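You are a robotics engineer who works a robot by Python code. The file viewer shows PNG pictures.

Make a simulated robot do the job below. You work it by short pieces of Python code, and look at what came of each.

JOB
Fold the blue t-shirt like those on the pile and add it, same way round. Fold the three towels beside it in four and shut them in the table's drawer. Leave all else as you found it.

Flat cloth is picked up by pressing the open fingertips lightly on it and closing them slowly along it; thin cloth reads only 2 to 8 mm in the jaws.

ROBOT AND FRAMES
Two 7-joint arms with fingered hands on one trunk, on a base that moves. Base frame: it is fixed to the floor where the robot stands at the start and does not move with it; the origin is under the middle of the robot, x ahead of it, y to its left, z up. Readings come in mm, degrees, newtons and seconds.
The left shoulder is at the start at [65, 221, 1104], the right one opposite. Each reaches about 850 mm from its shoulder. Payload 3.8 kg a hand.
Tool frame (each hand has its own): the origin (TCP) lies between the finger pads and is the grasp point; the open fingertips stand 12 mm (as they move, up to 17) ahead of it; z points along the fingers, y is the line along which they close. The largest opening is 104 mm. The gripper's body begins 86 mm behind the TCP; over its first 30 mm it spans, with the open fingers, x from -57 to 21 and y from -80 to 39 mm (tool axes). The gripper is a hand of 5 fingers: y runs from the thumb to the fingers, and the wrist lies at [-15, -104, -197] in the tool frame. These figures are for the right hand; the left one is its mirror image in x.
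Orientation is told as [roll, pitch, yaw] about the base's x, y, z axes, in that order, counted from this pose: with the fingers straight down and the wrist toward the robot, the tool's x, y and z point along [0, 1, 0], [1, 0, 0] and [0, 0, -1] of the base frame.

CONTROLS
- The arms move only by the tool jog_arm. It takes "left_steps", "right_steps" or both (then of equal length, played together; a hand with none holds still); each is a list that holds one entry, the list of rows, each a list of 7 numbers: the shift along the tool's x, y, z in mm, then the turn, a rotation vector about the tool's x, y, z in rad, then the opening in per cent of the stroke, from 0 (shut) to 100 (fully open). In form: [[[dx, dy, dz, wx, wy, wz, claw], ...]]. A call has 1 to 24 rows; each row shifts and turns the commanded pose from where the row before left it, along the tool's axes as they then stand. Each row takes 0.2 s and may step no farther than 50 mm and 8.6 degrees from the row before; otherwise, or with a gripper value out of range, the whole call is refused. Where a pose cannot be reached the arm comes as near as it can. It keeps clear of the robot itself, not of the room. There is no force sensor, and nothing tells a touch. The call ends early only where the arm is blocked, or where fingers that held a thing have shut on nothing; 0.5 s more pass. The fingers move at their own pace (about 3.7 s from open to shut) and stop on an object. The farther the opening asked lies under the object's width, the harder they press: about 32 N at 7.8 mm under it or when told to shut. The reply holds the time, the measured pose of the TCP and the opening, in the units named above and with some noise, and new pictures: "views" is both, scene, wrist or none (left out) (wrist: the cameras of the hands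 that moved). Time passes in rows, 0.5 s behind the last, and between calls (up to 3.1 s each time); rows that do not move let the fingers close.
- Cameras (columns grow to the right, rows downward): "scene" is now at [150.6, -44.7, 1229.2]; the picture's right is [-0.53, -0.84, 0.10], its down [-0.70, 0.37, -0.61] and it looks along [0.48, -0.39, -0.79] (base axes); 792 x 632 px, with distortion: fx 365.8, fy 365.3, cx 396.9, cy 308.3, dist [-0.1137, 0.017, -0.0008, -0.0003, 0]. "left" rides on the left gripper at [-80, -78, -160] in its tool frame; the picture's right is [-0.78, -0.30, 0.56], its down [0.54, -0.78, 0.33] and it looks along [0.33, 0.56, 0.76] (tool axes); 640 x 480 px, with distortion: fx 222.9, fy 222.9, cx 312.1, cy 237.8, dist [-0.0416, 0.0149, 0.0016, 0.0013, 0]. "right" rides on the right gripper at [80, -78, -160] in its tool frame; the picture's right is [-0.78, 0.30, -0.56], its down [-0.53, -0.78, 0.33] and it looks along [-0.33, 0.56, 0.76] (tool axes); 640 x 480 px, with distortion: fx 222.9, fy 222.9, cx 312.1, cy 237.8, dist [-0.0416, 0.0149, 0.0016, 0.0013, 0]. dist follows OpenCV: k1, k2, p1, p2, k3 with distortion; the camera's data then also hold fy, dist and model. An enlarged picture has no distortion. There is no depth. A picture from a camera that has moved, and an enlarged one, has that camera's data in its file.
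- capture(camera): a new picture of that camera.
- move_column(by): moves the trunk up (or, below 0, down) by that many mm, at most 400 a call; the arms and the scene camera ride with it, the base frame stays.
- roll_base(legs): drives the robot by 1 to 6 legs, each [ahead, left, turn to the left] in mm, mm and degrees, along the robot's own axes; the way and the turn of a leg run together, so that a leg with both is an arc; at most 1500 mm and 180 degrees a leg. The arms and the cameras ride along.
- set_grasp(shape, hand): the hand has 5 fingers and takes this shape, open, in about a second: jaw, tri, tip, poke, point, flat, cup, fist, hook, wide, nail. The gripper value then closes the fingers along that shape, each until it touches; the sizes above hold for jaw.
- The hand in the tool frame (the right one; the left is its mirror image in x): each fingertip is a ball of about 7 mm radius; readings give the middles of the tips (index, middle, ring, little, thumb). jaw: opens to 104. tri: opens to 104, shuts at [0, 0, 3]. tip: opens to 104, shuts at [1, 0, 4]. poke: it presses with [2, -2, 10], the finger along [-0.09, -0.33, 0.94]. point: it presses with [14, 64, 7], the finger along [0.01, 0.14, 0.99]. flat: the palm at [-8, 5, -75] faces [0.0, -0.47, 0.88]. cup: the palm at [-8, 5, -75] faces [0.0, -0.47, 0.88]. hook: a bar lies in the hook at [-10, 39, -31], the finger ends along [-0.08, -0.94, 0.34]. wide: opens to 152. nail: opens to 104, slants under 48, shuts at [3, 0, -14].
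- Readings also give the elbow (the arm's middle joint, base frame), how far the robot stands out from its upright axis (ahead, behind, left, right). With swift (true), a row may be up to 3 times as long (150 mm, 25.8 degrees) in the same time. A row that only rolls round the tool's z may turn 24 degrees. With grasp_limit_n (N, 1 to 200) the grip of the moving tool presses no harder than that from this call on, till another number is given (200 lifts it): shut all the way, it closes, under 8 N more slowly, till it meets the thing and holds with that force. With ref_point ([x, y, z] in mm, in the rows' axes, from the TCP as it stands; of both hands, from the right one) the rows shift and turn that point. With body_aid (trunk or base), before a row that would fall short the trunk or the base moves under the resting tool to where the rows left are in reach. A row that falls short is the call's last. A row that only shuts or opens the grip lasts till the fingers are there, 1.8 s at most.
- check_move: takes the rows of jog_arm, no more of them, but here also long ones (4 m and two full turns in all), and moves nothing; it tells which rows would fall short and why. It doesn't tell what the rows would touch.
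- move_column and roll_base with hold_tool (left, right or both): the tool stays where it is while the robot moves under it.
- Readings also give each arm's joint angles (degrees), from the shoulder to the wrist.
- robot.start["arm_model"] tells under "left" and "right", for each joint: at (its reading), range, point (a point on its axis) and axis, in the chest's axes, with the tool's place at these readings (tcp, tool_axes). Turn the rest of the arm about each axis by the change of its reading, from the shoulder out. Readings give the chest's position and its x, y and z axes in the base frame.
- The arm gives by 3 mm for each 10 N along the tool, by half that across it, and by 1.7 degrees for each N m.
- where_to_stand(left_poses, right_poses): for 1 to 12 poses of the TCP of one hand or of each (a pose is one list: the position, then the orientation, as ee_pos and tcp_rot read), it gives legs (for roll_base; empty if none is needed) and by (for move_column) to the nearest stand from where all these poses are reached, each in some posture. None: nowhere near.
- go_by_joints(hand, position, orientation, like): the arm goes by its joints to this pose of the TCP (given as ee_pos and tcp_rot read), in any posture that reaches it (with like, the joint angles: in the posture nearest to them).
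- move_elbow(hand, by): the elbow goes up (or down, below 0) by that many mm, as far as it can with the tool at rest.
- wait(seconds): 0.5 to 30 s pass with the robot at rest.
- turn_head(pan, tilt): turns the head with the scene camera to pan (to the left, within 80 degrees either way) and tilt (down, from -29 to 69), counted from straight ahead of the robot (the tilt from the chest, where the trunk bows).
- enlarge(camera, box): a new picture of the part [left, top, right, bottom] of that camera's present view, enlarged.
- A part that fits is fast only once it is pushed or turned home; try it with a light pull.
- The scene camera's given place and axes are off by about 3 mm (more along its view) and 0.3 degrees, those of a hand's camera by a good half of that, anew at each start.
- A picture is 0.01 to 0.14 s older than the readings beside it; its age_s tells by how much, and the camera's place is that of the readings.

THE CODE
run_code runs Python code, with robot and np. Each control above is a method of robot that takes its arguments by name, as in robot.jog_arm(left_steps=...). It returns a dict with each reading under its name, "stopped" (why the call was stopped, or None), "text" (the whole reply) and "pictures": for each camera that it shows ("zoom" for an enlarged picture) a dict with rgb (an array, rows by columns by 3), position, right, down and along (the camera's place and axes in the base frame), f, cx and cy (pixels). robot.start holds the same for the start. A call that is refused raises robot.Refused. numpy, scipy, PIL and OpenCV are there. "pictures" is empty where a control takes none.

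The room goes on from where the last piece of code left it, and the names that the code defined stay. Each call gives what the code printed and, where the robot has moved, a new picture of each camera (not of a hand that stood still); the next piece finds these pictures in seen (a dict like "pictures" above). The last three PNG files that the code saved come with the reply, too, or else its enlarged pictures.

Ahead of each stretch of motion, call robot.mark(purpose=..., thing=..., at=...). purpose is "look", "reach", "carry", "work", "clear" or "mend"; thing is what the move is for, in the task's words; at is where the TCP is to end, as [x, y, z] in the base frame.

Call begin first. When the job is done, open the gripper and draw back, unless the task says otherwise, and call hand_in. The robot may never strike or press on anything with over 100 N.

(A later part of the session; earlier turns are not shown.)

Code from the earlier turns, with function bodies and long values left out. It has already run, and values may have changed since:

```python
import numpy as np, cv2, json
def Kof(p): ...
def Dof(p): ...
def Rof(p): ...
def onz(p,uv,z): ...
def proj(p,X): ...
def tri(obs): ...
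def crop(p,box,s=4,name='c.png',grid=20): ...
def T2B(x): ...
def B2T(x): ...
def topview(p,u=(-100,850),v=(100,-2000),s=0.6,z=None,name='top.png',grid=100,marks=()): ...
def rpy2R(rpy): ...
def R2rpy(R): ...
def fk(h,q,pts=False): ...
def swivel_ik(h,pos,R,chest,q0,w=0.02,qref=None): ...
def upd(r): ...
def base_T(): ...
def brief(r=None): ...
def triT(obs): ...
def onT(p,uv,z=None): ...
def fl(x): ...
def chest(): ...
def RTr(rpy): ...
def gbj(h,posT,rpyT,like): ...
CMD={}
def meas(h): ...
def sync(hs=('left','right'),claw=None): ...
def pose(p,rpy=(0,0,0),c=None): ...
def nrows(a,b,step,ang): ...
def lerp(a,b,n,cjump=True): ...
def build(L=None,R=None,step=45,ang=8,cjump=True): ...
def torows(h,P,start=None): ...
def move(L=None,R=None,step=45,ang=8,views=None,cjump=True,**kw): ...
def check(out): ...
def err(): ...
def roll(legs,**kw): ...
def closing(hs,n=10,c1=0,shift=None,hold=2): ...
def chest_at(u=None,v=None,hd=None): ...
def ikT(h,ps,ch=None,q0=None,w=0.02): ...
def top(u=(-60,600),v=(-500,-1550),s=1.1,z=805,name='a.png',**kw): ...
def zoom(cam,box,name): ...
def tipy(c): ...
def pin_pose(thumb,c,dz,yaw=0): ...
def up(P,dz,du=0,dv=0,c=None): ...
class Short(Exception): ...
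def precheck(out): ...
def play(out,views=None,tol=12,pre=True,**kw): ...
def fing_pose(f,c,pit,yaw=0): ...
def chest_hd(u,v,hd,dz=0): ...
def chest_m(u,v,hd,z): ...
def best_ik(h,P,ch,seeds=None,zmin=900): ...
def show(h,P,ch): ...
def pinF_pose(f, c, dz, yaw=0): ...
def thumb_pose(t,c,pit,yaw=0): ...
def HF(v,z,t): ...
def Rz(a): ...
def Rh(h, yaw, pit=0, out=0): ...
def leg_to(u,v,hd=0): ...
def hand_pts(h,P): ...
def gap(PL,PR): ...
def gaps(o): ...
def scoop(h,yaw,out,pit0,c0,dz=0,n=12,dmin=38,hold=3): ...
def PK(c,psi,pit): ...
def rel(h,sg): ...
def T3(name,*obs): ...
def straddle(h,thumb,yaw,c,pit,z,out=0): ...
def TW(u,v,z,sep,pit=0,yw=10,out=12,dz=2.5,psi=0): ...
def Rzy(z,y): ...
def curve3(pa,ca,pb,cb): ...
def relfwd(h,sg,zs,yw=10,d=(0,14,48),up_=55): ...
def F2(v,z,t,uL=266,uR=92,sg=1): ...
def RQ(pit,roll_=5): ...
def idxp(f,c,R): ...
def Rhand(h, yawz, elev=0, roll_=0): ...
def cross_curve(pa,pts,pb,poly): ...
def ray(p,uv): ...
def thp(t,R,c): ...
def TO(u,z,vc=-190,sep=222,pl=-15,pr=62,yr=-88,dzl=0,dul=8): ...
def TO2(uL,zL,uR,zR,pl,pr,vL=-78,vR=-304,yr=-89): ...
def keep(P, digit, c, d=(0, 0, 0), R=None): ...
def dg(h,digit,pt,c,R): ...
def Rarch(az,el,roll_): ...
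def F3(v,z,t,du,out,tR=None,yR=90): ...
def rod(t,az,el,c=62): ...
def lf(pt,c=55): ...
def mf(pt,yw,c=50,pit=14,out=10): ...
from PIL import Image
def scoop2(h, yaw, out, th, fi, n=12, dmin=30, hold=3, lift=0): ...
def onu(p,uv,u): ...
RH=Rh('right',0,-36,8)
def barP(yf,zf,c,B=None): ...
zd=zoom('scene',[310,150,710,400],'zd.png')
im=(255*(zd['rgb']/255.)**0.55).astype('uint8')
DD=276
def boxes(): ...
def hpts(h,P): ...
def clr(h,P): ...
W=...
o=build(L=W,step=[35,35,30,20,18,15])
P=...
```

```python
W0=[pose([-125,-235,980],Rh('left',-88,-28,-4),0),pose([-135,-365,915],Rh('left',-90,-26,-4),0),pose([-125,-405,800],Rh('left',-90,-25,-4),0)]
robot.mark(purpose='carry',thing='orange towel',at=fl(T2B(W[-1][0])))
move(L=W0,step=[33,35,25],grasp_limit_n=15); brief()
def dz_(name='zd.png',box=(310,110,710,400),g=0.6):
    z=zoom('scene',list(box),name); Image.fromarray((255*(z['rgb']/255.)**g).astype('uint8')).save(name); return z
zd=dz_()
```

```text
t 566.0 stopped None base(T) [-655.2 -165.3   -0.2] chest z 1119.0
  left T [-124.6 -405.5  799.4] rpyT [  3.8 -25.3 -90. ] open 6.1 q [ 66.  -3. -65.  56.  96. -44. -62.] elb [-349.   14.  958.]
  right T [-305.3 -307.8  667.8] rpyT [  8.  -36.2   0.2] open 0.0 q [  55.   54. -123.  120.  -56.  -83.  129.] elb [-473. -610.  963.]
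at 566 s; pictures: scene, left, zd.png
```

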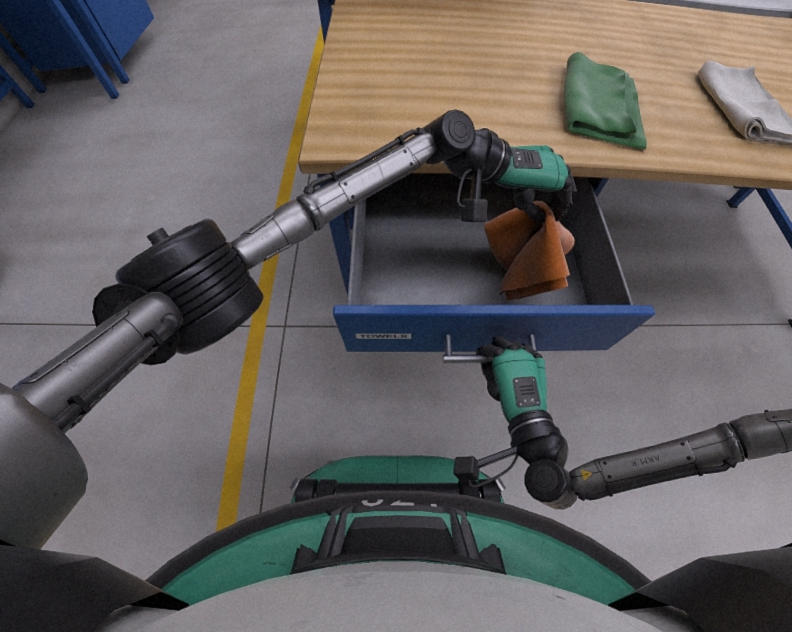

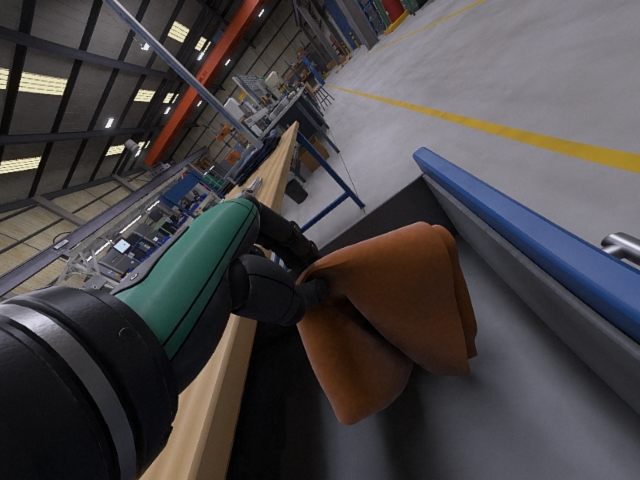

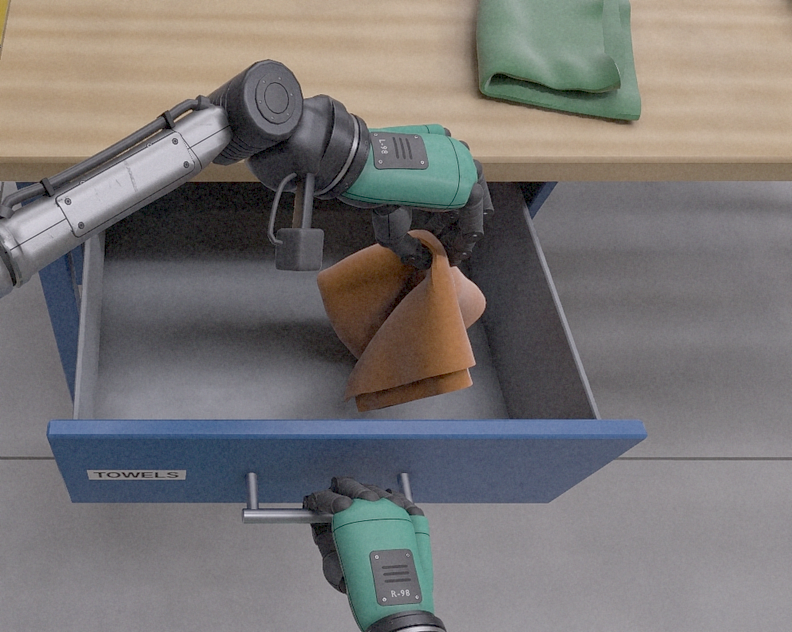

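```python
move(L=W[3:5],step=[18,16]); brief()
zd=dz_()
```

```text
t 570.3 stopped None base(T) [-655.2 -165.3   -0.2] chest z 1117.8
  left T [-103.5 -280.4  671.6] rpyT [  3.6 -14.2 -89.7] open 4.4 q [ 61.   5. -66.  48.  98. -48. -76.] elb [-361.   52.  935.]
  right T [-305.4 -307.8  667.9] rpyT [  8.1 -36.2   0.1] open 0.0 q [  55.   54. -123.  120.  -56.  -83.  129.] elb [-473. -610.  963.]
at 570 s; pictures: scene, left, zd.png
```

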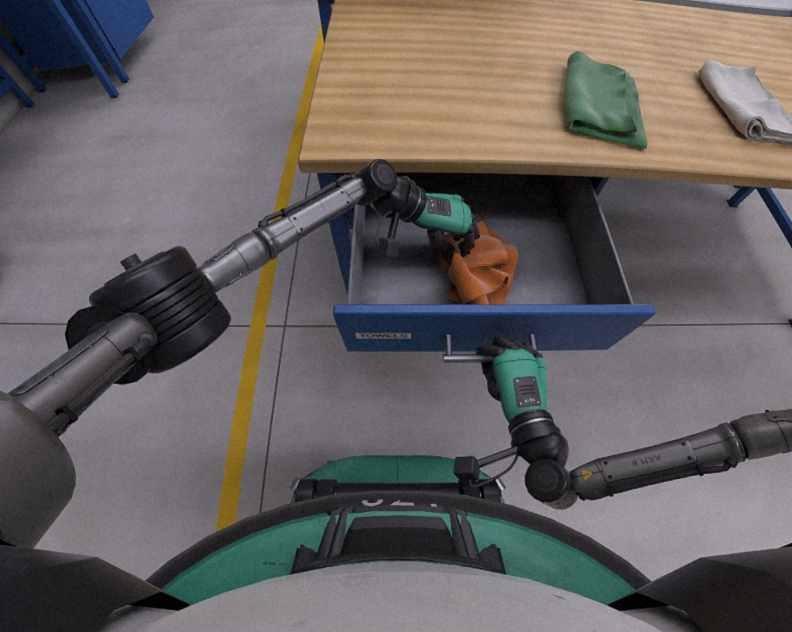

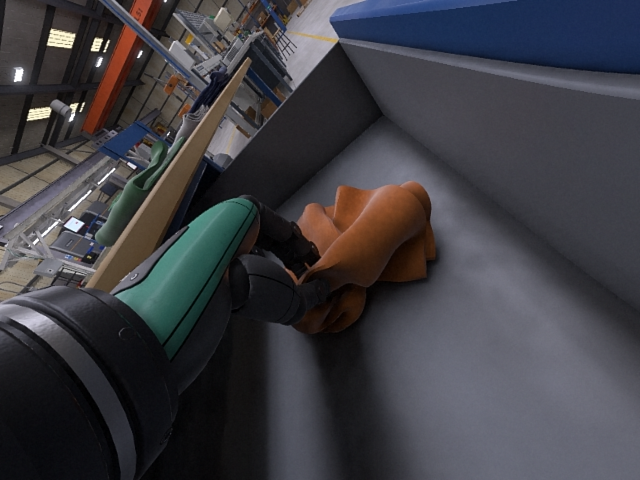

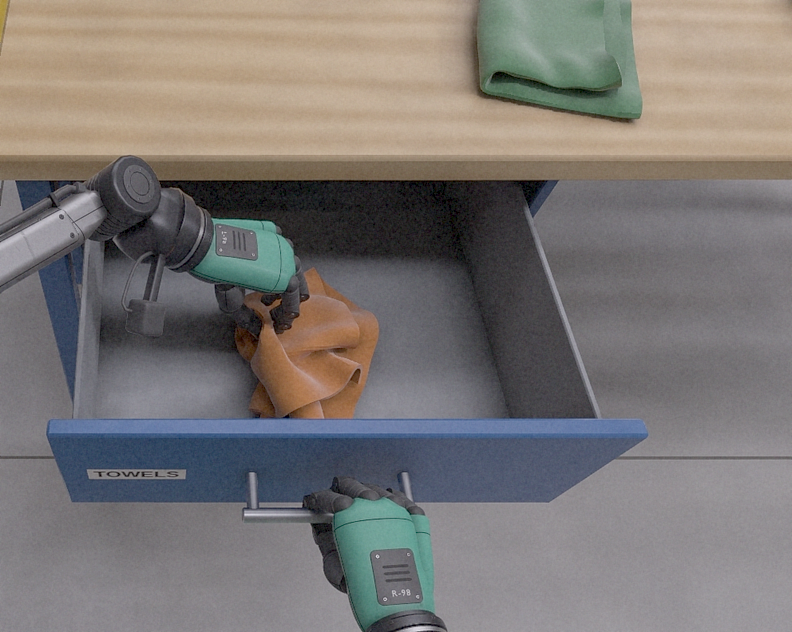

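```python
zd=dz_(box=(420,205,545,310),g=0.7)
zl=zoom('left',[260,160,480,345],'zl.png'); Image.fromarray((255*(zl['rgb']/255.)**0.65).astype('uint8')).save('zl.png')
err()
```

```text
left meas-cmd [ 0.5 -0.4 -0.4] deg [-0.2  0.4  0.2] open 4.4 tips [[-5.4, 11.9, 3.5], [11.1, 10.7, 5.5], [27.0, 3.9, -0.9], [42.0, 5.8, -12.7], [-2.4, -8.9, 2.3]]
  right meas-cmd [ 6.1 -1.6 -3.2] deg [ 0.1 -0.2  0.2] open 0.0 tips [[7.0, 5.0, 4.0], [-9.6, -0.8, 1.4], [-26.7, 0.9, 0.2], [-42.3, 10.0, -12.1], [1.4, -4.8, 1.7]]
at 570 s; pictures: zd.png, zl.png
```

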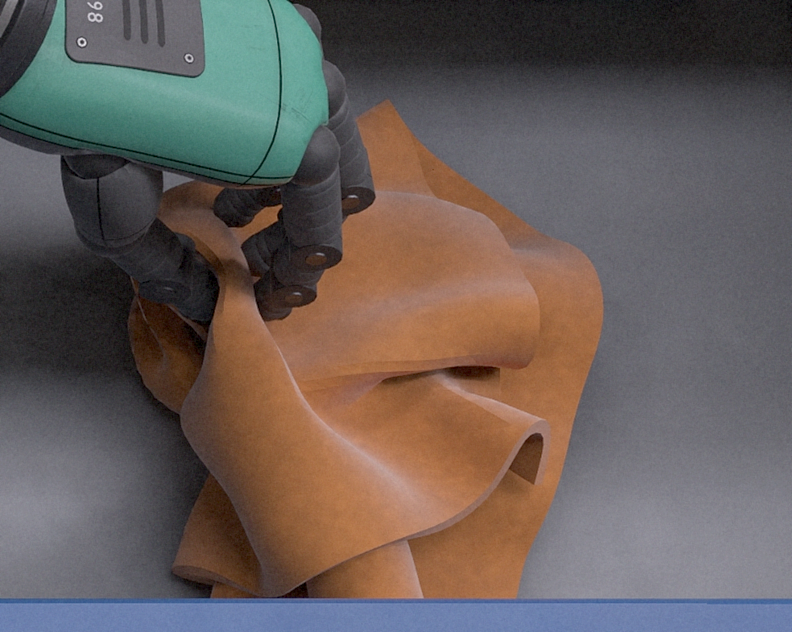

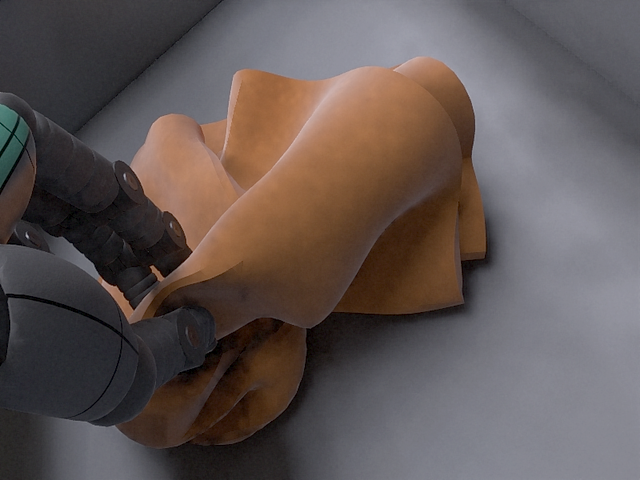

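```python
Ph=pose([-135,-290,935],Rh('left',-85,-12,0),0)
robot.mark(purpose='mend',thing='orange towel',at=fl(T2B(Ph[0])))
move(L=[pose([-118,-300,760],Rh('left',-90,-16,-4),0),Ph],step=[20,28]); brief()
P=CMD['right']
print(precheck(build(R=[up(P,0,-50,0)],step=8))[0])
robot.mark(purpose='work',thing='drawer',at=fl(T2B(P[0]+[-48,0,0])))
for du in (-16,-16,-16):
    a=meas('right')[0][0]
    try: move(R=[up(CMD['right'],0,du,0)],step=8,tol=25)
    except Short as e: print('short'); break
    b=meas('right')[0][0]; print(du,round(b-a,1))
    if (b-a)/du<0.75: break
err(); brief()
zd=dz_(box=(340,80,640,320),g=0.75)
```

```text
t 574.0 stopped None base(T) [-655.2 -165.3   -0.2] chest z 1117.8
  left T [-134.8 -291.1  935.3] rpyT [ -0.3 -12.  -85.1] open 4.4 q [ 84.  18. -68.  83.  93. -60. -28.] elb [-318.  117. 1038.]
  right T [-305.6 -307.5  667.9] rpyT [  8.  -36.2   0.3] open 0.0 q [  55.   54. -123.  120.  -56.  -83.  129.] elb [-473. -610.  963.]
False
-16 -15.8
-16 -15.9
right hand would fall short: row 2 (row 2: the arm would meet the robot's body; short by 4.0 mm and 0.0 degrees; the last pose is in reach with the trunk moved by -50.0 mm; with body_aid the robot looks for a place from which the rows are in reach)
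right fingertips at the last pose, as now bent (base frame): [[145.0, -180.0, 672.0], [133.0, -194.0, 670.0], [128.0, -209.0, 669.0], [123.0, -226.0, 683.0], [135.0, -183.0, 667.0]]
short
  left meas-cmd [ 0.  -1.2  0.4] deg [-0.   0.2 -0.1] open 4.4 tips [[-5.4, 11.9, 3.5], [11.1, 10.7, 5.5], [27.0, 3.9, -0.9], [42.0, 5.8, -12.7], [-2.4, -8.9, 2.3]]
  right meas-cmd [ 6.2 -0.9 -3.6] deg [ 0.1 -0.2  0.3] open 0.0 tips [[6.5, 5.0, 4.3], [-11.9, -1.3, 0.6], [-26.8, -0.5, -0.6], [-42.8, 9.9, -13.4], [0.0, -4.5, 2.3]]
t 575.8 stopped None base(T) [-655.3 -165.3   -0.2] chest z 1117.9
  left T [-135.  -291.2  935.4] rpyT [ -0.2 -12.  -85.1] open 4.4 q [ 84.  18. -68.  83.  93. -60. -28.] elb [-318.  117. 1038.]
  right T [-337.3 -307.1  667.5] rpyT [  8.1 -36.2   0.2] open 0.0 q [  51.   54. -124.  122.  -60.  -87.  128.] elb [-483. -611.  956.]
at 576 s; pictures: scene, right, left, zd.png
```

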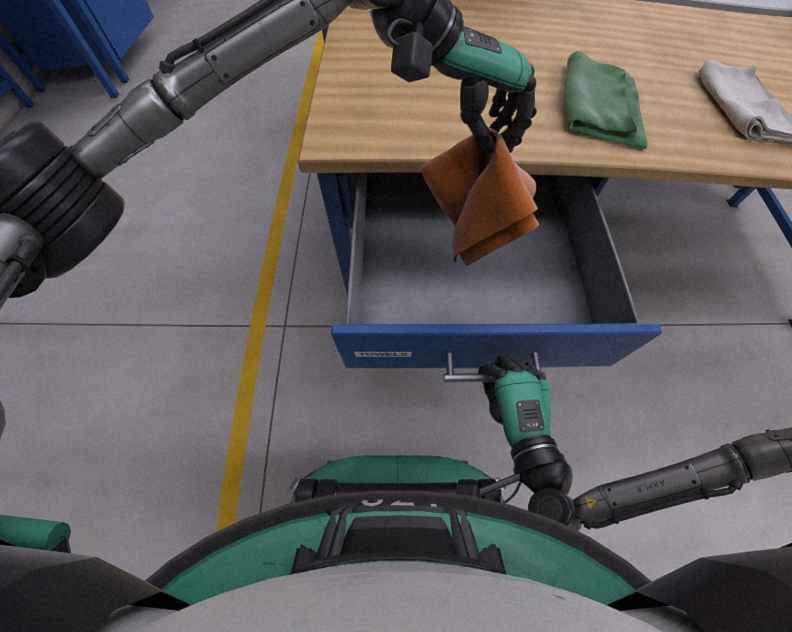

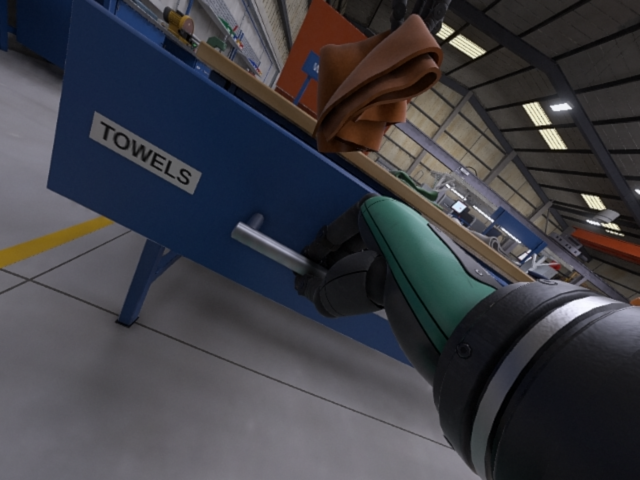

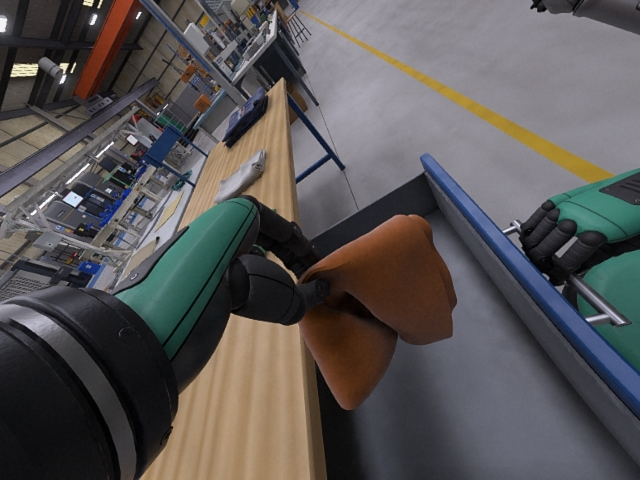

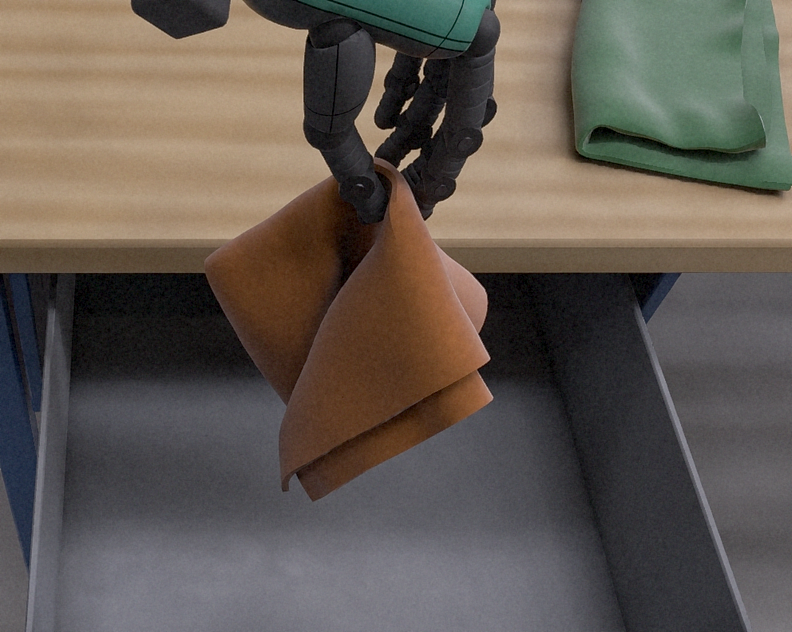

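```python
DD=308
def gz(cam,box,name,g=0.7):
    z=zoom(cam,list(box),name); Image.fromarray((255*(z['rgb']/255.)**g).astype('uint8')).save(name); return z
zs=gz('scene',(400,120,580,280),'zs.png'); zr=gz('right',(270,0,490,165),'zr.png'); zl=gz('left',(250,195,550,420),'zl.png')
```

```text
at 577 s; pictures: zs.png, zr.png, zl.png
```

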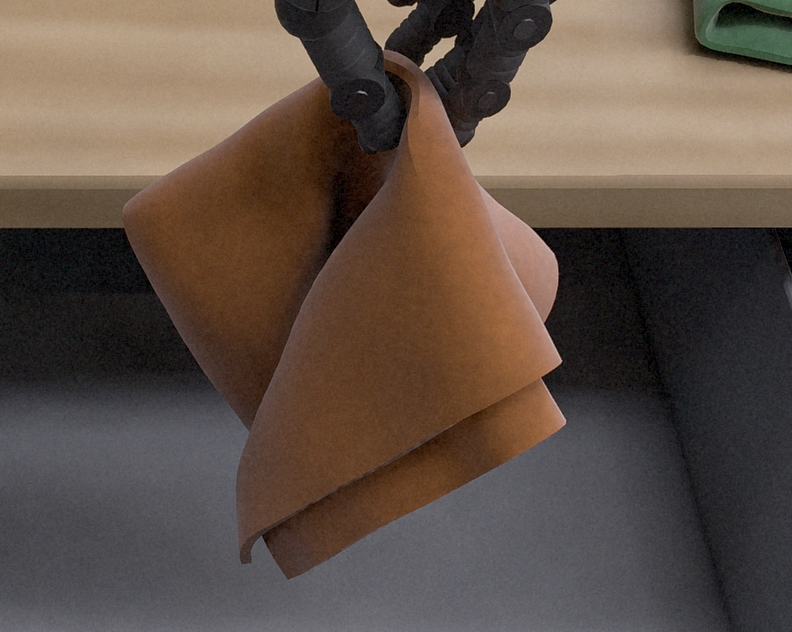

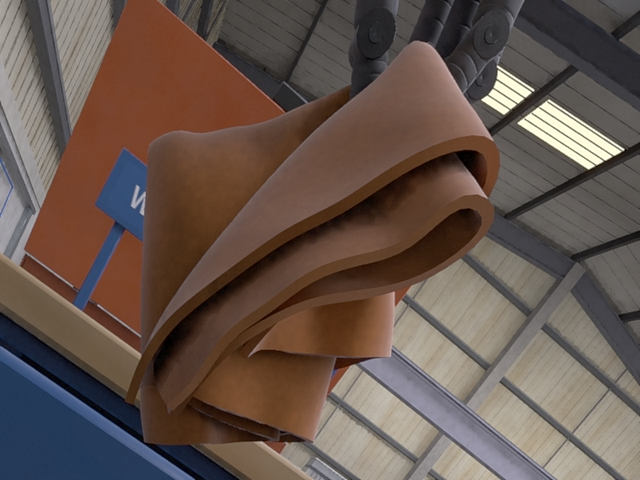

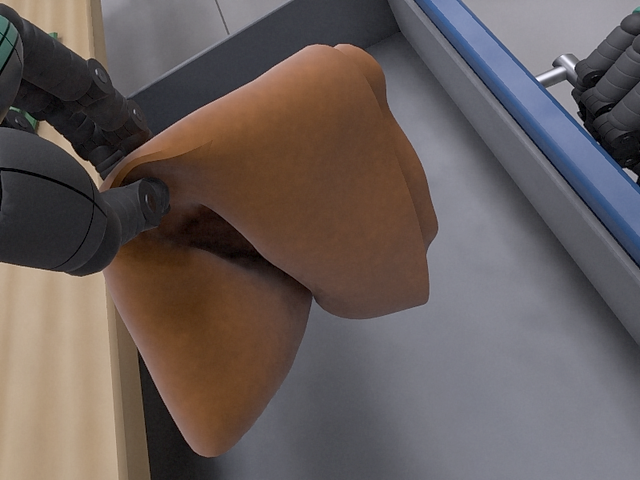

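```python
A1=T3('outer near apex s-r',(zs,(562,362)),(zr,(492,150)))
A2=T3('inner near apex s-r',(zs,(566,421)),(zr,(488,205)))
T3('outer near apex s-l',(zs,(562,362)),(zl,(330,46)))
T3('inner near apex s-l',(zs,(566,421)),(zl,(375,60)))
C1=T3('outer low corner s-r',(zs,(245,561)),(zr,(131,402)))
T3('outer low corner s-l',(zs,(245,561)),(zl,(428,302)))
C2=T3('inner low corner s-r',(zs,(290,577)),(zr,(171,412)))
F1=T3('far corner s-r',(zs,(127,208)),(zr,(160,140)))
T3('far corner s-l',(zs,(127,208)),(zl,(208,450)))
T3('fold top s-r',(zs,(402,58)),(zr,(420,45)))
print(meas('left')[0])
```

```text
outer near apex s-r [-217.1 -323.6  913.6] [3.4 3.4]
inner near apex s-r [-225.3 -330.8  896.3] [2.2 2.2]
outer near apex s-l [-222.  -323.7  916.8] [1.6 1.6]
inner near apex s-l [-233.5 -324.4  900.6] [5.9 5.9]
outer low corner s-r [-191.7 -252.9  771.2] [0. 0.]
outer low corner s-l [-200.1 -251.8  783.7] [1.3 1.3]
inner low corner s-r [-203.2 -269.5  776.7] [0.3 0.3]
far corner s-r [-114.7 -201.5  881.4] [1. 1.]
far corner s-l [-111.7 -202.7  878.5] [1.9 1.9]
fold top s-r [-142.7 -280.6  961. ] [4. 4.]
[-135.  -291.2  935.4]
at 577 s; pictures: none, as the robot has not moved
```

```python
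e1=np.array([-0.85,-0.35,-0.40]); e1/=np.linalg.norm(e1); e2=np.array([0.16,0.40,-0.90]); e2-=e1*(e1@e2); e2/=np.linalg.norm(e2)
RP=np.c_[e1,np.cross(e2,e1),e2]; RP=Rz(-8)@RP; print(R2rpy(RP).round())
apex=np.array([-220,-324,915.]); tp=apex-24*e1+36*np.array([0.16,0.44,-0.88])
PR=(tp,RP,56); PRpre=(tp-62*RP[:,2],RP,56)
ch=chest_at(); show('right',PR,ch); show('right',PRpre,ch)
pm,Rm=meas('right'); Pr0=(pm+[0,0,0],RH,0)
Popen=keep(Pr0,+1,45,d=(5,0,3))
o=build(R=[Pr0],step=10); 
o['right']=[keep(Pr0,+1,c,d=(5*c/45,0,3*c/45)) for c in (8,17,26,35,45)]+[Popen]
cur=Popen
for Pn,st in ((up(Popen,62,-6,-8),22),(pose([-335,-385,840],Rh('right',35,-22,8),56),40),(pose([-260,-385,945],Rh('right',85,-22,-12),56),40),(PRpre,25)):
    o['right']+=lerp(cur,Pn,nrows(cur,Pn,st,8),True); cur=Pn
print(len(o['right']),precheck(o)); print(gaps(o),gap(CMD['left'],PR))
print([clr('right',P)[0] for P in o['right']])
def hgap(PL,PR_): return round(min(np.linalg.norm(a-b)-ra-rb for a,ra in hpts('left',PL) for b,rb in hpts('right',PR_)))
print(hgap(CMD['left'],PR),hgap(CMD['left'],PRpre))
oR=o
```

```text
[-25. -17. 112.]
   right [-194. -300.  893.] [-25. -17. 112.] margin 34 q [ 70.  69. -66. 110. -50.  56.  85.] elb [-474. -650. 1053.]
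   right [-212. -324.  947.] [-25. -17. 112.] margin 30 q [ 63.  73. -50. 114. -49.  63.  90.] elb [-499. -662. 1061.]
24 (False, "right hand would fall short: row 2, 3, 4, 5, 11, 12, 13, 14, 15, 16, 17, 18, 20 (row 2: the arm would meet the robot's body; short by 3.0 mm and 0.0 degrees; another posture of the arm reaches the last pose; with body_aid the robot looks for a place from which the rows are in reach)\nright fingertips at the last pose, as now bent (base frame): [[262.0, -253.0, 943.0], [275.0, -262.0, 951.0], [290.0, -263.0, 959.0], [299.0, -259.0, 978.0], [266.0, -263.0, 944.0]]")
[261, 264, 268, 271, 275, 275, 262, 251, 240, 221, 204, 189, 177, 168, 152, 138, 126, 113, 101, 90, 73, 55, 39, 23] -2.491716442355198
[16, 15, 14, 13, 12, 12, 14, 16, 18, 7, 19, 40, 62, 82, 87, 97, 111, 129, 147, 167, 171, 176, 183, 191]
23 39
at 577 s; pictures: scene
```

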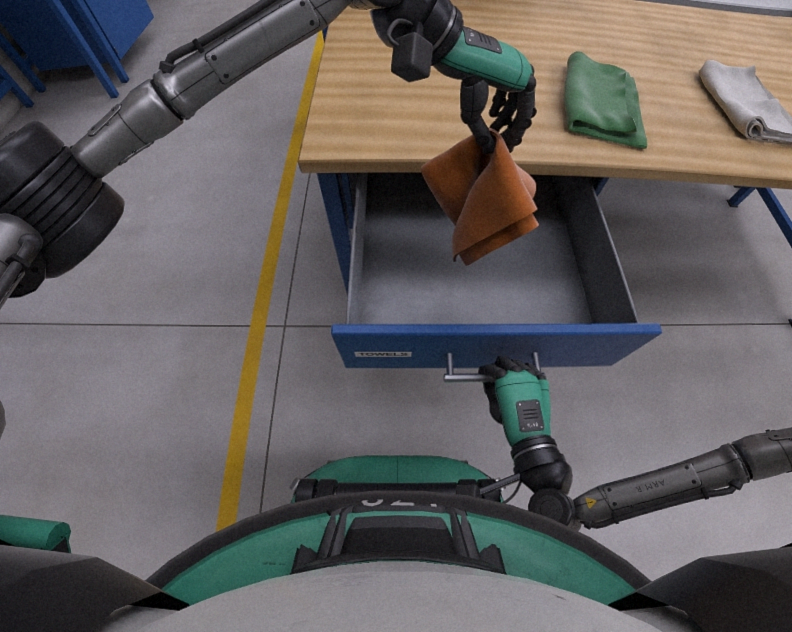

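```python
def chain(cur,wps,ang=8):
    out=[]
    for Pn,st in wps:
        out+=lerp(cur,Pn,nrows(cur,Pn,st,ang),True); cur=Pn
    return out
def mk(p1,o1,w2,w3):
    rows=[keep(Pr0,+1,c,d=(5*c/42,0,3*c/42),R=Rh('right',0,-36+p1*c/42,8+o1*c/42)) for c in (8,17,26,35,42)]
    Po=rows[-1]; rows+=[Po]
    P1=(Po[0]+[-4,-14,58],Rh('right',6,-36+p1,14+o1),42)
    return {'right':rows+chain(Po,[(P1,20),(w2,40),(w3,40),(PRpre,25)])}
for w2,w3 in ((pose([-330,-440,830],Rh('right',25,-22,14),56),pose([-240,-420,940],Rh('right',70,-20,0),56)),
              (pose([-320,-400,850],Rh('right',20,-15,20),56),pose([-220,-430,950],Rh('right',60,-15,5),56))):
    o=mk(7,6,w2,w3); ok,t=precheck(o); print(len(o['right']),ok,t[:330]); print([clr('right',P)[0] for P in o['right']])
```

```text
26 False right hand would fall short: row 12, 13, 14, 15, 16, 17, 18, 19, 20, 21, 22, 23, 24 (row 12: joint 7 at its end (1 is at the shoulder); short by 9.0 mm and 1.0 degrees; another posture of the arm reaches the last pose; with body_aid the robot looks for a place from which the rows are in reach)
right fingertips at the last pose, 
[16, 15, 14, 13, 12, 12, 12, 12, 12, -1, 8, 30, 52, 73, 78, 89, 105, 123, 143, 165, 168, 171, 175, 180, 186, 191]
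25 False right hand would fall short: row 11, 12, 13 (row 11: joint 4 at its end (1 is at the shoulder); short by 11.0 mm and 1.0 degrees; another posture of the arm reaches the last pose; with body_aid the robot looks for a place from which the rows are in reach)
right fingertips at the last pose, as now bent (base frame): [[262.0, -253
[16, 15, 14, 13, 12, 12, 12, 12, 12, -4, 25, 56, 87, 97, 113, 133, 155, 181, 181, 181, 182, 184, 186, 189, 191]
at 577 s; pictures: scene
```

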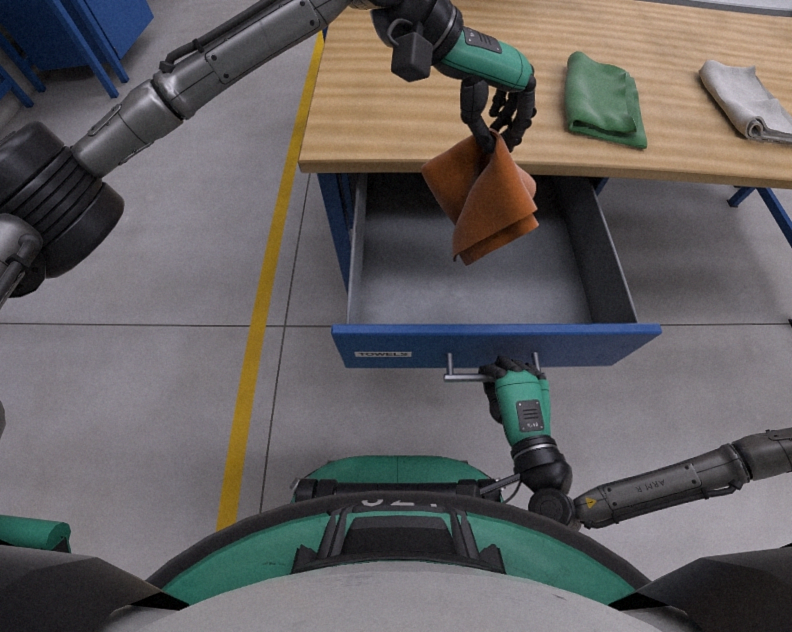

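```python
def mk(p1,o1,wl):
    rows=[keep(Pr0,+1,c,d=(5*c/42,0,3*c/42),R=Rh('right',0,-36+p1*c/42,8+o1*c/42)) for c in (8,17,26,35,42)]
    Po=rows[-1]; rows+=[Po]
    P1=(Po[0]+[-6,-14,58],Rh('right',6,-36+p1,14+o1),42)
    return {'right':rows+chain(Po,[(P1,20)]+[(w,40) for w in wl]+[(PRpre,25)])}
cands=[[pose([-345,-400,795],Rh('right',20,-18,24),50),pose([-260,-430,860],Rh('right',35,-12,18),56),pose([-215,-420,950],Rh('right',70,-15,0),56)],
       [pose([-345,-390,795],Rh('right',25,-20,22),50),pose([-240,-430,900],Rh('right',55,-15,10),56)],
       [pose([-340,-420,795],Rh('right',15,-15,26),50),pose([-220,-430,940],Rh('right',60,-15,5),56)]]
res=[]
for wl in cands:
    o=mk(7,6,wl); ok,t=precheck(o); print(len(o['right']),ok,t[:200]); print([clr('right',P)[0] for P in o['right']]); res.append((ok,o))
```

```text
26 False right hand would fall short: row 11, 12, 13, 14, 15, 16, 17, 18, 19, 20, 21, 22, 23, 24 (row 11: joint 7 at its end (1 is at the shoulder); short by 25.0 mm and 4.0 degrees; another posture of the arm
[16, 15, 14, 13, 12, 12, 12, 13, 14, 3, 9, 30, 55, 64, 86, 103, 122, 142, 162, 184, 184, 185, 186, 187, 189, 191]
24 True every row is in reach
right fingertips at the last pose, as now bent (base frame): [[262.0, -253.0, 943.0], [275.0, -262.0, 951.0], [290.0, -263.0, 959.0], [299.0, -259.0, 978.0], [266.0, -263.0, 944.
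[16, 15, 14, 13, 12, 12, 12, 13, 14, 3, 10, 33, 59, 71, 96, 127, 133, 140, 147, 155, 164, 172, 182, 191]
26 False right hand would fall short: row 12, 13, 14, 15, 16 (row 12: joint 7 at its end (1 is at the shoulder); short by 29.0 mm and 4.0 degrees; another posture of the arm reaches the last pose; with body_ai
[16, 15, 14, 13, 12, 12, 12, 13, 14, 4, -1, 12, 28, 56, 71, 90, 114, 141, 171, 172, 174, 177, 180, 183, 187, 191]
at 577 s; pictures: scene
```

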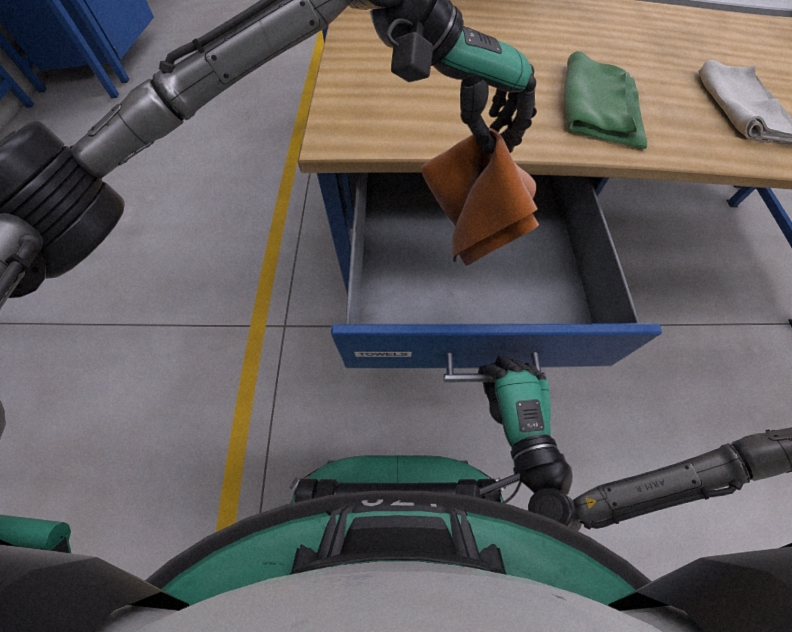

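```python
o=mk(7,6,[pose([-360,-388,797],Rh('right',25,-20,22),50),pose([-240,-430,900],Rh('right',55,-15,10),56)])
ok,t=precheck(o); cl_=[clr('right',P)[0] for P in o['right']]; print(ok,t[:200],cl_)
if ok and min(cl_)>6:
    robot.mark(purpose='mend',thing='orange towel',at=fl(T2B(PR[0])))
    play(o,grasp_limit_n=15); brief()
    zs=gz('scene',(380,90,620,300),'zs.png'); zr=gz('right',(160,160,460,385),'zr.png'); zl=gz('left',(250,120,550,345),'zl.png')
```

```text
True every row is in reach
right fingertips at the last pose, as now bent (base frame): [[262.0, -253.0, 943.0], [276.0, -262.0, 951.0], [291.0, -263.0, 960.0], [299.0, -259.0, 979.0], [266.0, -263.0, 944. [16, 15, 14, 13, 12, 12, 12, 13, 14, 8, 16, 37, 57, 69, 82, 102, 127, 133, 140, 147, 155, 164, 172, 182, 191]
t 585.6 stopped None base(T) [-655.2 -165.3   -0.2] chest z 1118.9
  left T [-136.8 -291.   936. ] rpyT [ -0.1 -12.  -85.1] open 4.4 q [ 84.  18. -69.  83.  94. -59. -29.] elb [-317.  119. 1043.]
  right T [-211.8 -324.9  946.7] rpyT [-24.5 -16.7 111.9] open 57.8 q [-38. 110.  40. 113. -21.  51.  69.] elb [-493. -657. 1171.]
at 587 s; pictures: scene, right, zs.png, zr.png, zl.png
```

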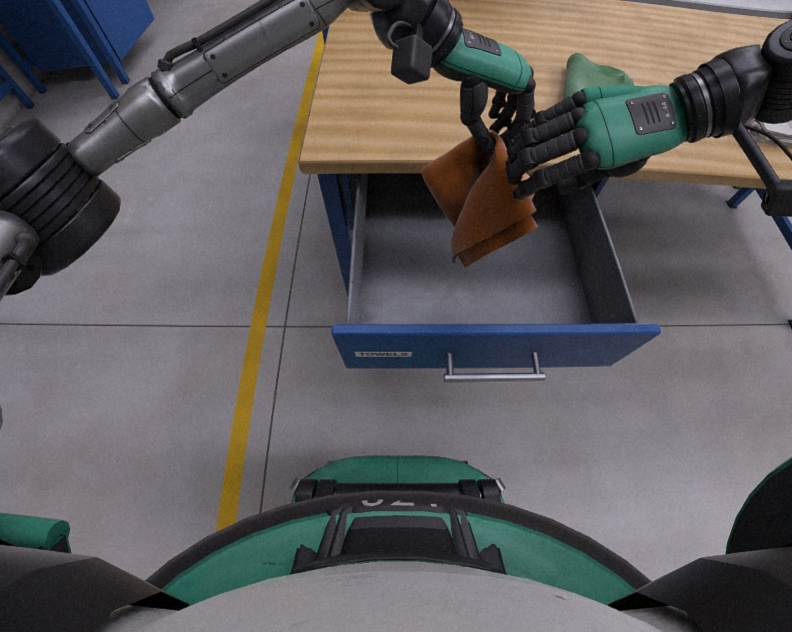

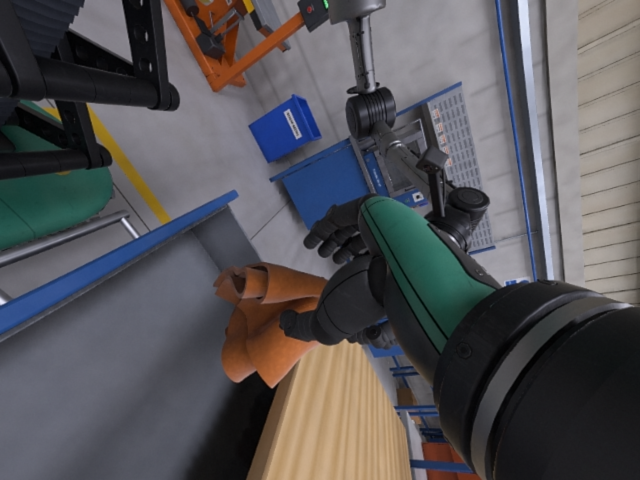

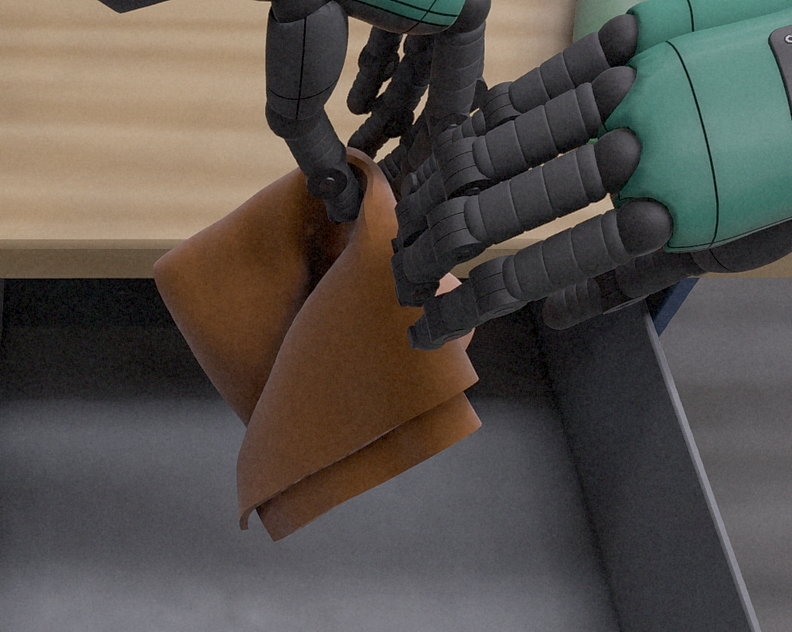

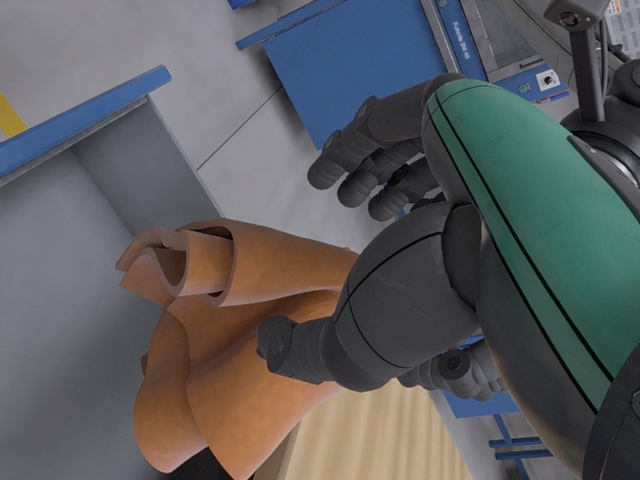

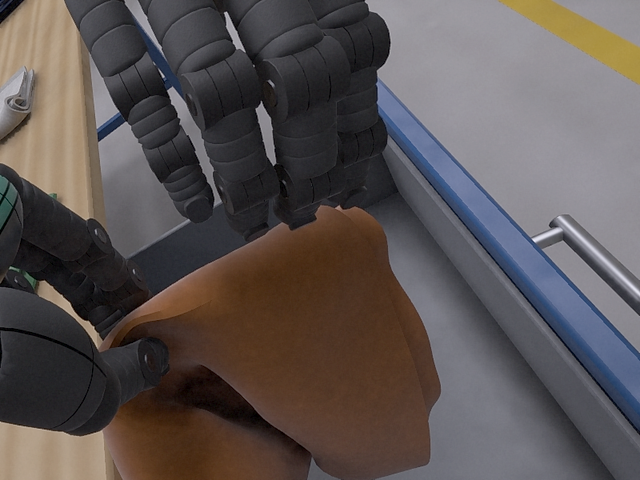

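```python
pm,Rm=meas('right')
for nm,ob in (('outer apex',((zs,(478,380)),(zr,(236,258)))),('inner apex',((zs,(481,424)),(zr,(188,262)))),('low corner',((zs,(243,527)),(zr,(117,266)))),('index',((zs,(425,333)),(zr,(322,174)))),('thumb',((zs,(562,310)),(zr,(275,332))))):
    X=T3(nm,*ob); print('   tool',(Rm.T@(X-pm)).round())
```

```text
outer apex [-219.7 -326.9  912.9] [0.8 0.8]
   tool [21. -9. 26.]
inner apex [-227.5 -333.1  895. ] [0.9 0.9]
   tool [ 36. -16.  37.]
low corner [-196.3 -254.3  766.4] [5.7 5.7]
   tool [ 42.   5. 190.]
index [-231.1 -292.1  951. ] [0. 0.]
   tool [ 8. 37.  4.]
thumb [-201.7 -356.3  933.6] [0.4 0.4]
   tool [  3. -35.   2.]
at 587 s; pictures: none, as the robot has not moved
```

```python
p,R,c=CMD['right']
PR=(p+R@[-3,-6,66],R,56)
o=build(R=[(p+R@[-3,-6,22],R,56),PR],step=18)
o['right']+=[(PR[0],R,c_) for c_ in np.linspace(56,0,11)[1:]]+[(PR[0],R,0)]*3
print(hgap(CMD['left'],PR))
play(o,grasp_limit_n=15); brief(); err()
zs=gz('scene',(380,90,620,300),'zs.png'); zr=gz('right',(190,190,410,355),'zr.png'); zl=gz('left',(250,150,550,375),'zl.png')
```

```text
20
t 593.2 stopped None base(T) [-655.3 -165.3   -0.2] chest z 1118.9
  left T [-136.1 -291.4  935.8] rpyT [ -0.1 -12.1 -85. ] open 4.4 q [ 84.  18. -69.  83.  94. -59. -28.] elb [-317.  119. 1042.]
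  right T [-188.5 -302.6  889. ] rpyT [-24.5 -16.7 111.9] open 16.0 q [-51. 118.  43. 107. -14.  45.  59.] elb [-448. -636. 1168.]
  left meas-cmd [-1.1 -1.4  0.8] deg [-0.1  0.1 -0. ] open 4.4 tips [[-5.7, 12.0, 5.3], [11.3, 9.7, 5.5], [27.0, 3.9, -0.9], [42.0, 5.8, -12.7], [-2.4, -8.9, 2.3]]
  right meas-cmd [-0.6  0.2  0.1] deg [0.1 0.1 0.1] open 16.0 tips [[5.7, 16.8, 3.7], [-10.5, 16.1, 2.8], [-27.3, 12.0, 1.2], [-41.6, 15.0, -12.0], [2.8, -6.8, 0.9]]
at 593 s; pictures: scene, right, zs.png, zr.png, zl.png
```

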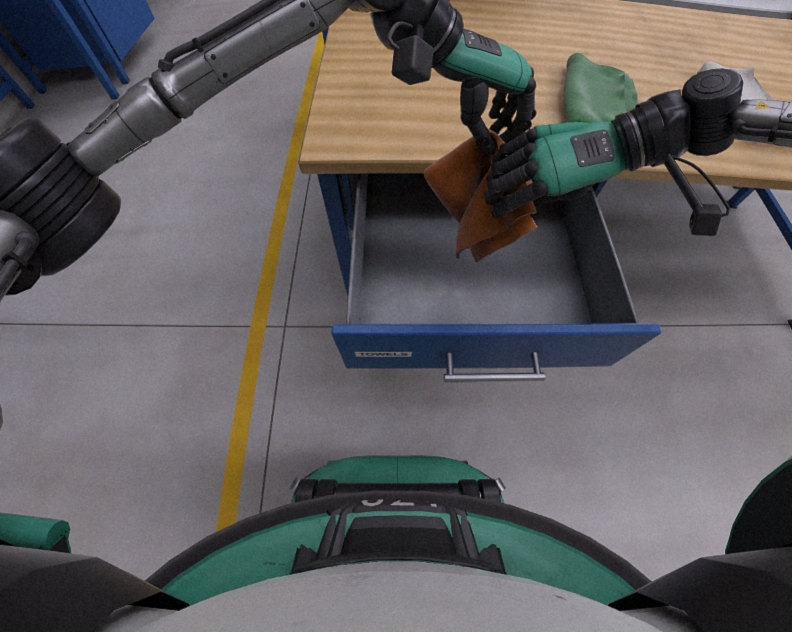

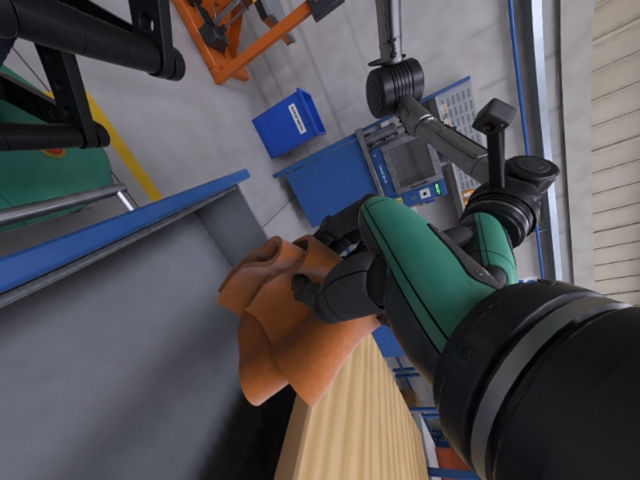

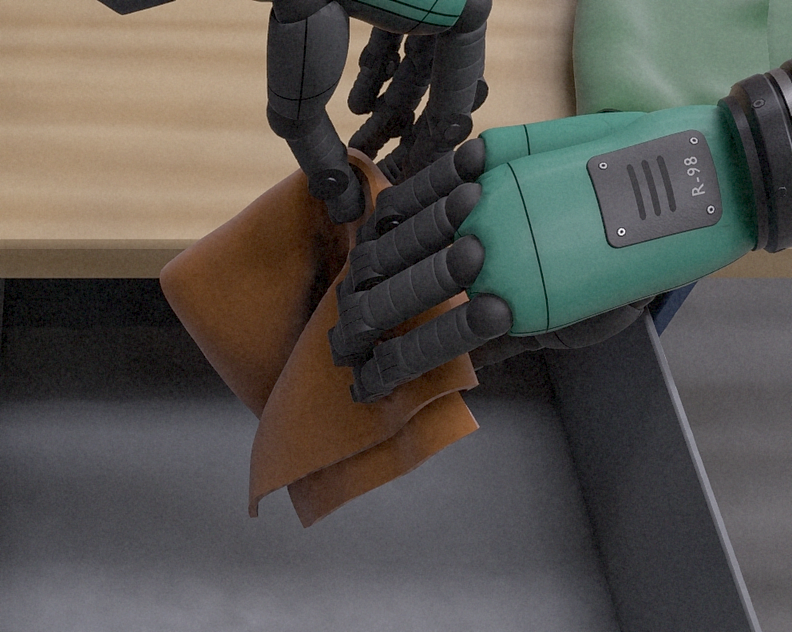

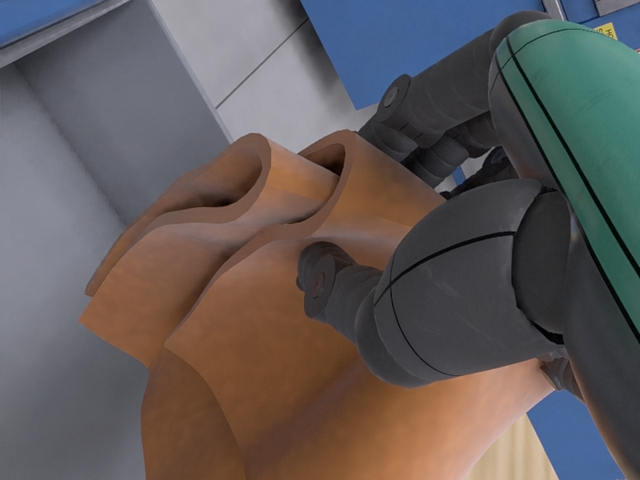

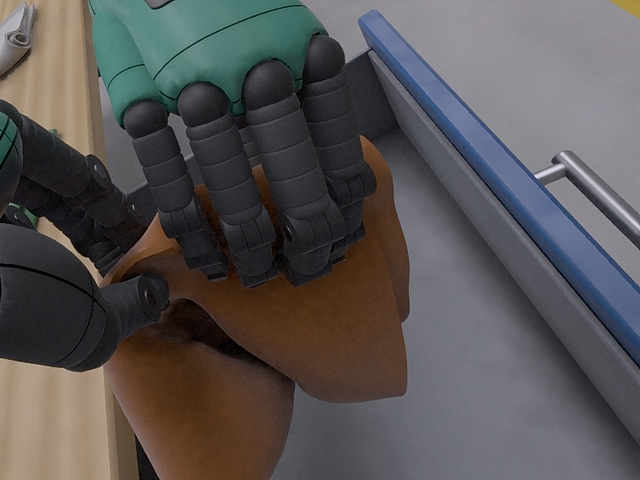

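```python
L0=CMD['left']; R0_=CMD['right']
La=(L0[0]+[3,0,-1],L0[1],0)
Lm=pose([-112,-288,945],Rh('left',-86,-8,0),0); Rm_=pose([-218,-303,945],Rh('right',100,-8,-14),0)
Le=pose([-84,-288,950],Rh('left',-88,-6,0),0); Re=pose([-238,-297,962],Rh('right',94,-2,-8),0)
o=build(L=[Lm,Le],R=[Rm_,Re],step=9)
print(len(o['left']),precheck(o),[hgap(a,b) for a,b in zip(o['left'],o['right'])],[round(np.linalg.norm(a[0]-b[0])) for a,b in zip(o['left'],o['right'])])
```

```text
12 (True, 'every row is in reach\nleft fingertips at the last pose, as now bent (base frame): [[387.0, -287.0, 946.0], [404.0, -291.0, 946.0], [422.0, -291.0, 950.0], [435.0, -297.0, 962.0], [399.0, -268.0, 947.0]]\nright fingertips at the last pose, as now bent (base frame): [[253.0, -207.0, 958.0], [268.0, -213.0, 961.0], [283.0, -222.0, 966.0], [295.0, -224.0, 981.0], [247.0, -230.0, 961.0]]') [8, 13, 18, 25, 32, 39, 46, 50, 58, 63, 62, 62] [73, 76, 80, 84, 89, 95, 101, 107, 119, 131, 143, 155]
at 593 s; pictures: scene
```

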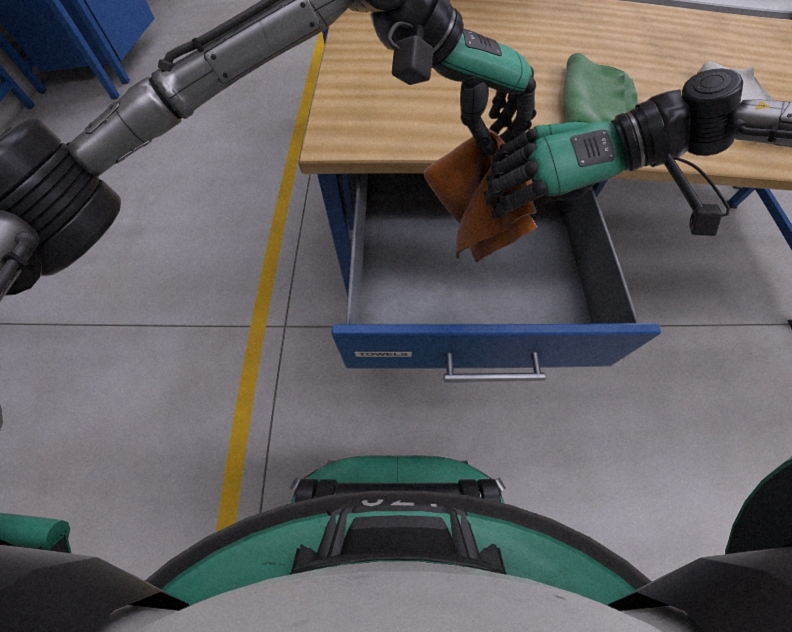

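```python
robot.mark(purpose='mend',thing='orange towel',at=fl(T2B(Le[0])))
play({'left':[La]},grasp_limit_n=3); err()
move(L=[Lm],R=[Rm_],step=9); brief(); err()
zs=gz('scene',(380,60,640,290),'zs.png'); zr=gz('right',(170,190,430,385),'zr.png'); zl=gz('left',(230,170,530,395),'zl.png')
```

```text
left meas-cmd [-2.  -0.8  1. ] deg [-0.   0.1 -0.1] open 3.1 tips [[-5.3, 12.4, 5.3], [11.3, 9.7, 5.5], [27.0, 3.9, -0.9], [42.0, 5.8, -12.7], [-2.3, -10.3, 2.9]]
  right meas-cmd [-0.2 -0.  -0.2] deg [0.1 0.2 0. ] open 16.0 tips [[5.7, 16.8, 3.7], [-10.5, 16.1, 2.8], [-27.3, 12.0, 1.2], [-41.6, 15.0, -12.0], [2.8, -6.8, 0.9]]
t 596.0 stopped None base(T) [-655.3 -165.3   -0.2] chest z 1118.1
  left T [-116.4 -290.3  946.6] rpyT [ -0.5  -8.  -86.1] open 3.1 q [ 88.  13. -69.  74.  96. -64. -32.] elb [-309.   94. 1059.]
  right T [-215.1 -303.3  944.8] rpyT [-14.2  -8.2  99.8] open 10.2 q [-27. 122.  31. 118. -25.  42.  90.] elb [-474. -628. 1228.]
  left meas-cmd [-4.4 -2.3  1.6] deg [-0.   0.5 -0.2] open 3.1 tips [[-5.9, 12.1, 5.6], [10.9, 9.1, 4.8], [28.6, 1.9, -0.5], [41.7, 5.0, -11.6], [-3.6, -10.5, 3.5]]
  right meas-cmd [ 2.9 -0.3 -0.2] deg [ 0.2 -0.2 -0.2] open 10.2 tips [[5.8, 13.5, 3.7], [-10.9, 13.8, 3.3], [-27.7, 12.5, 1.8], [-42.5, 13.4, -12.7], [-1.1, -10.2, 2.0]]
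at 597 s; pictures: scene, right, left, zs.png, zr.png, zl.png
```

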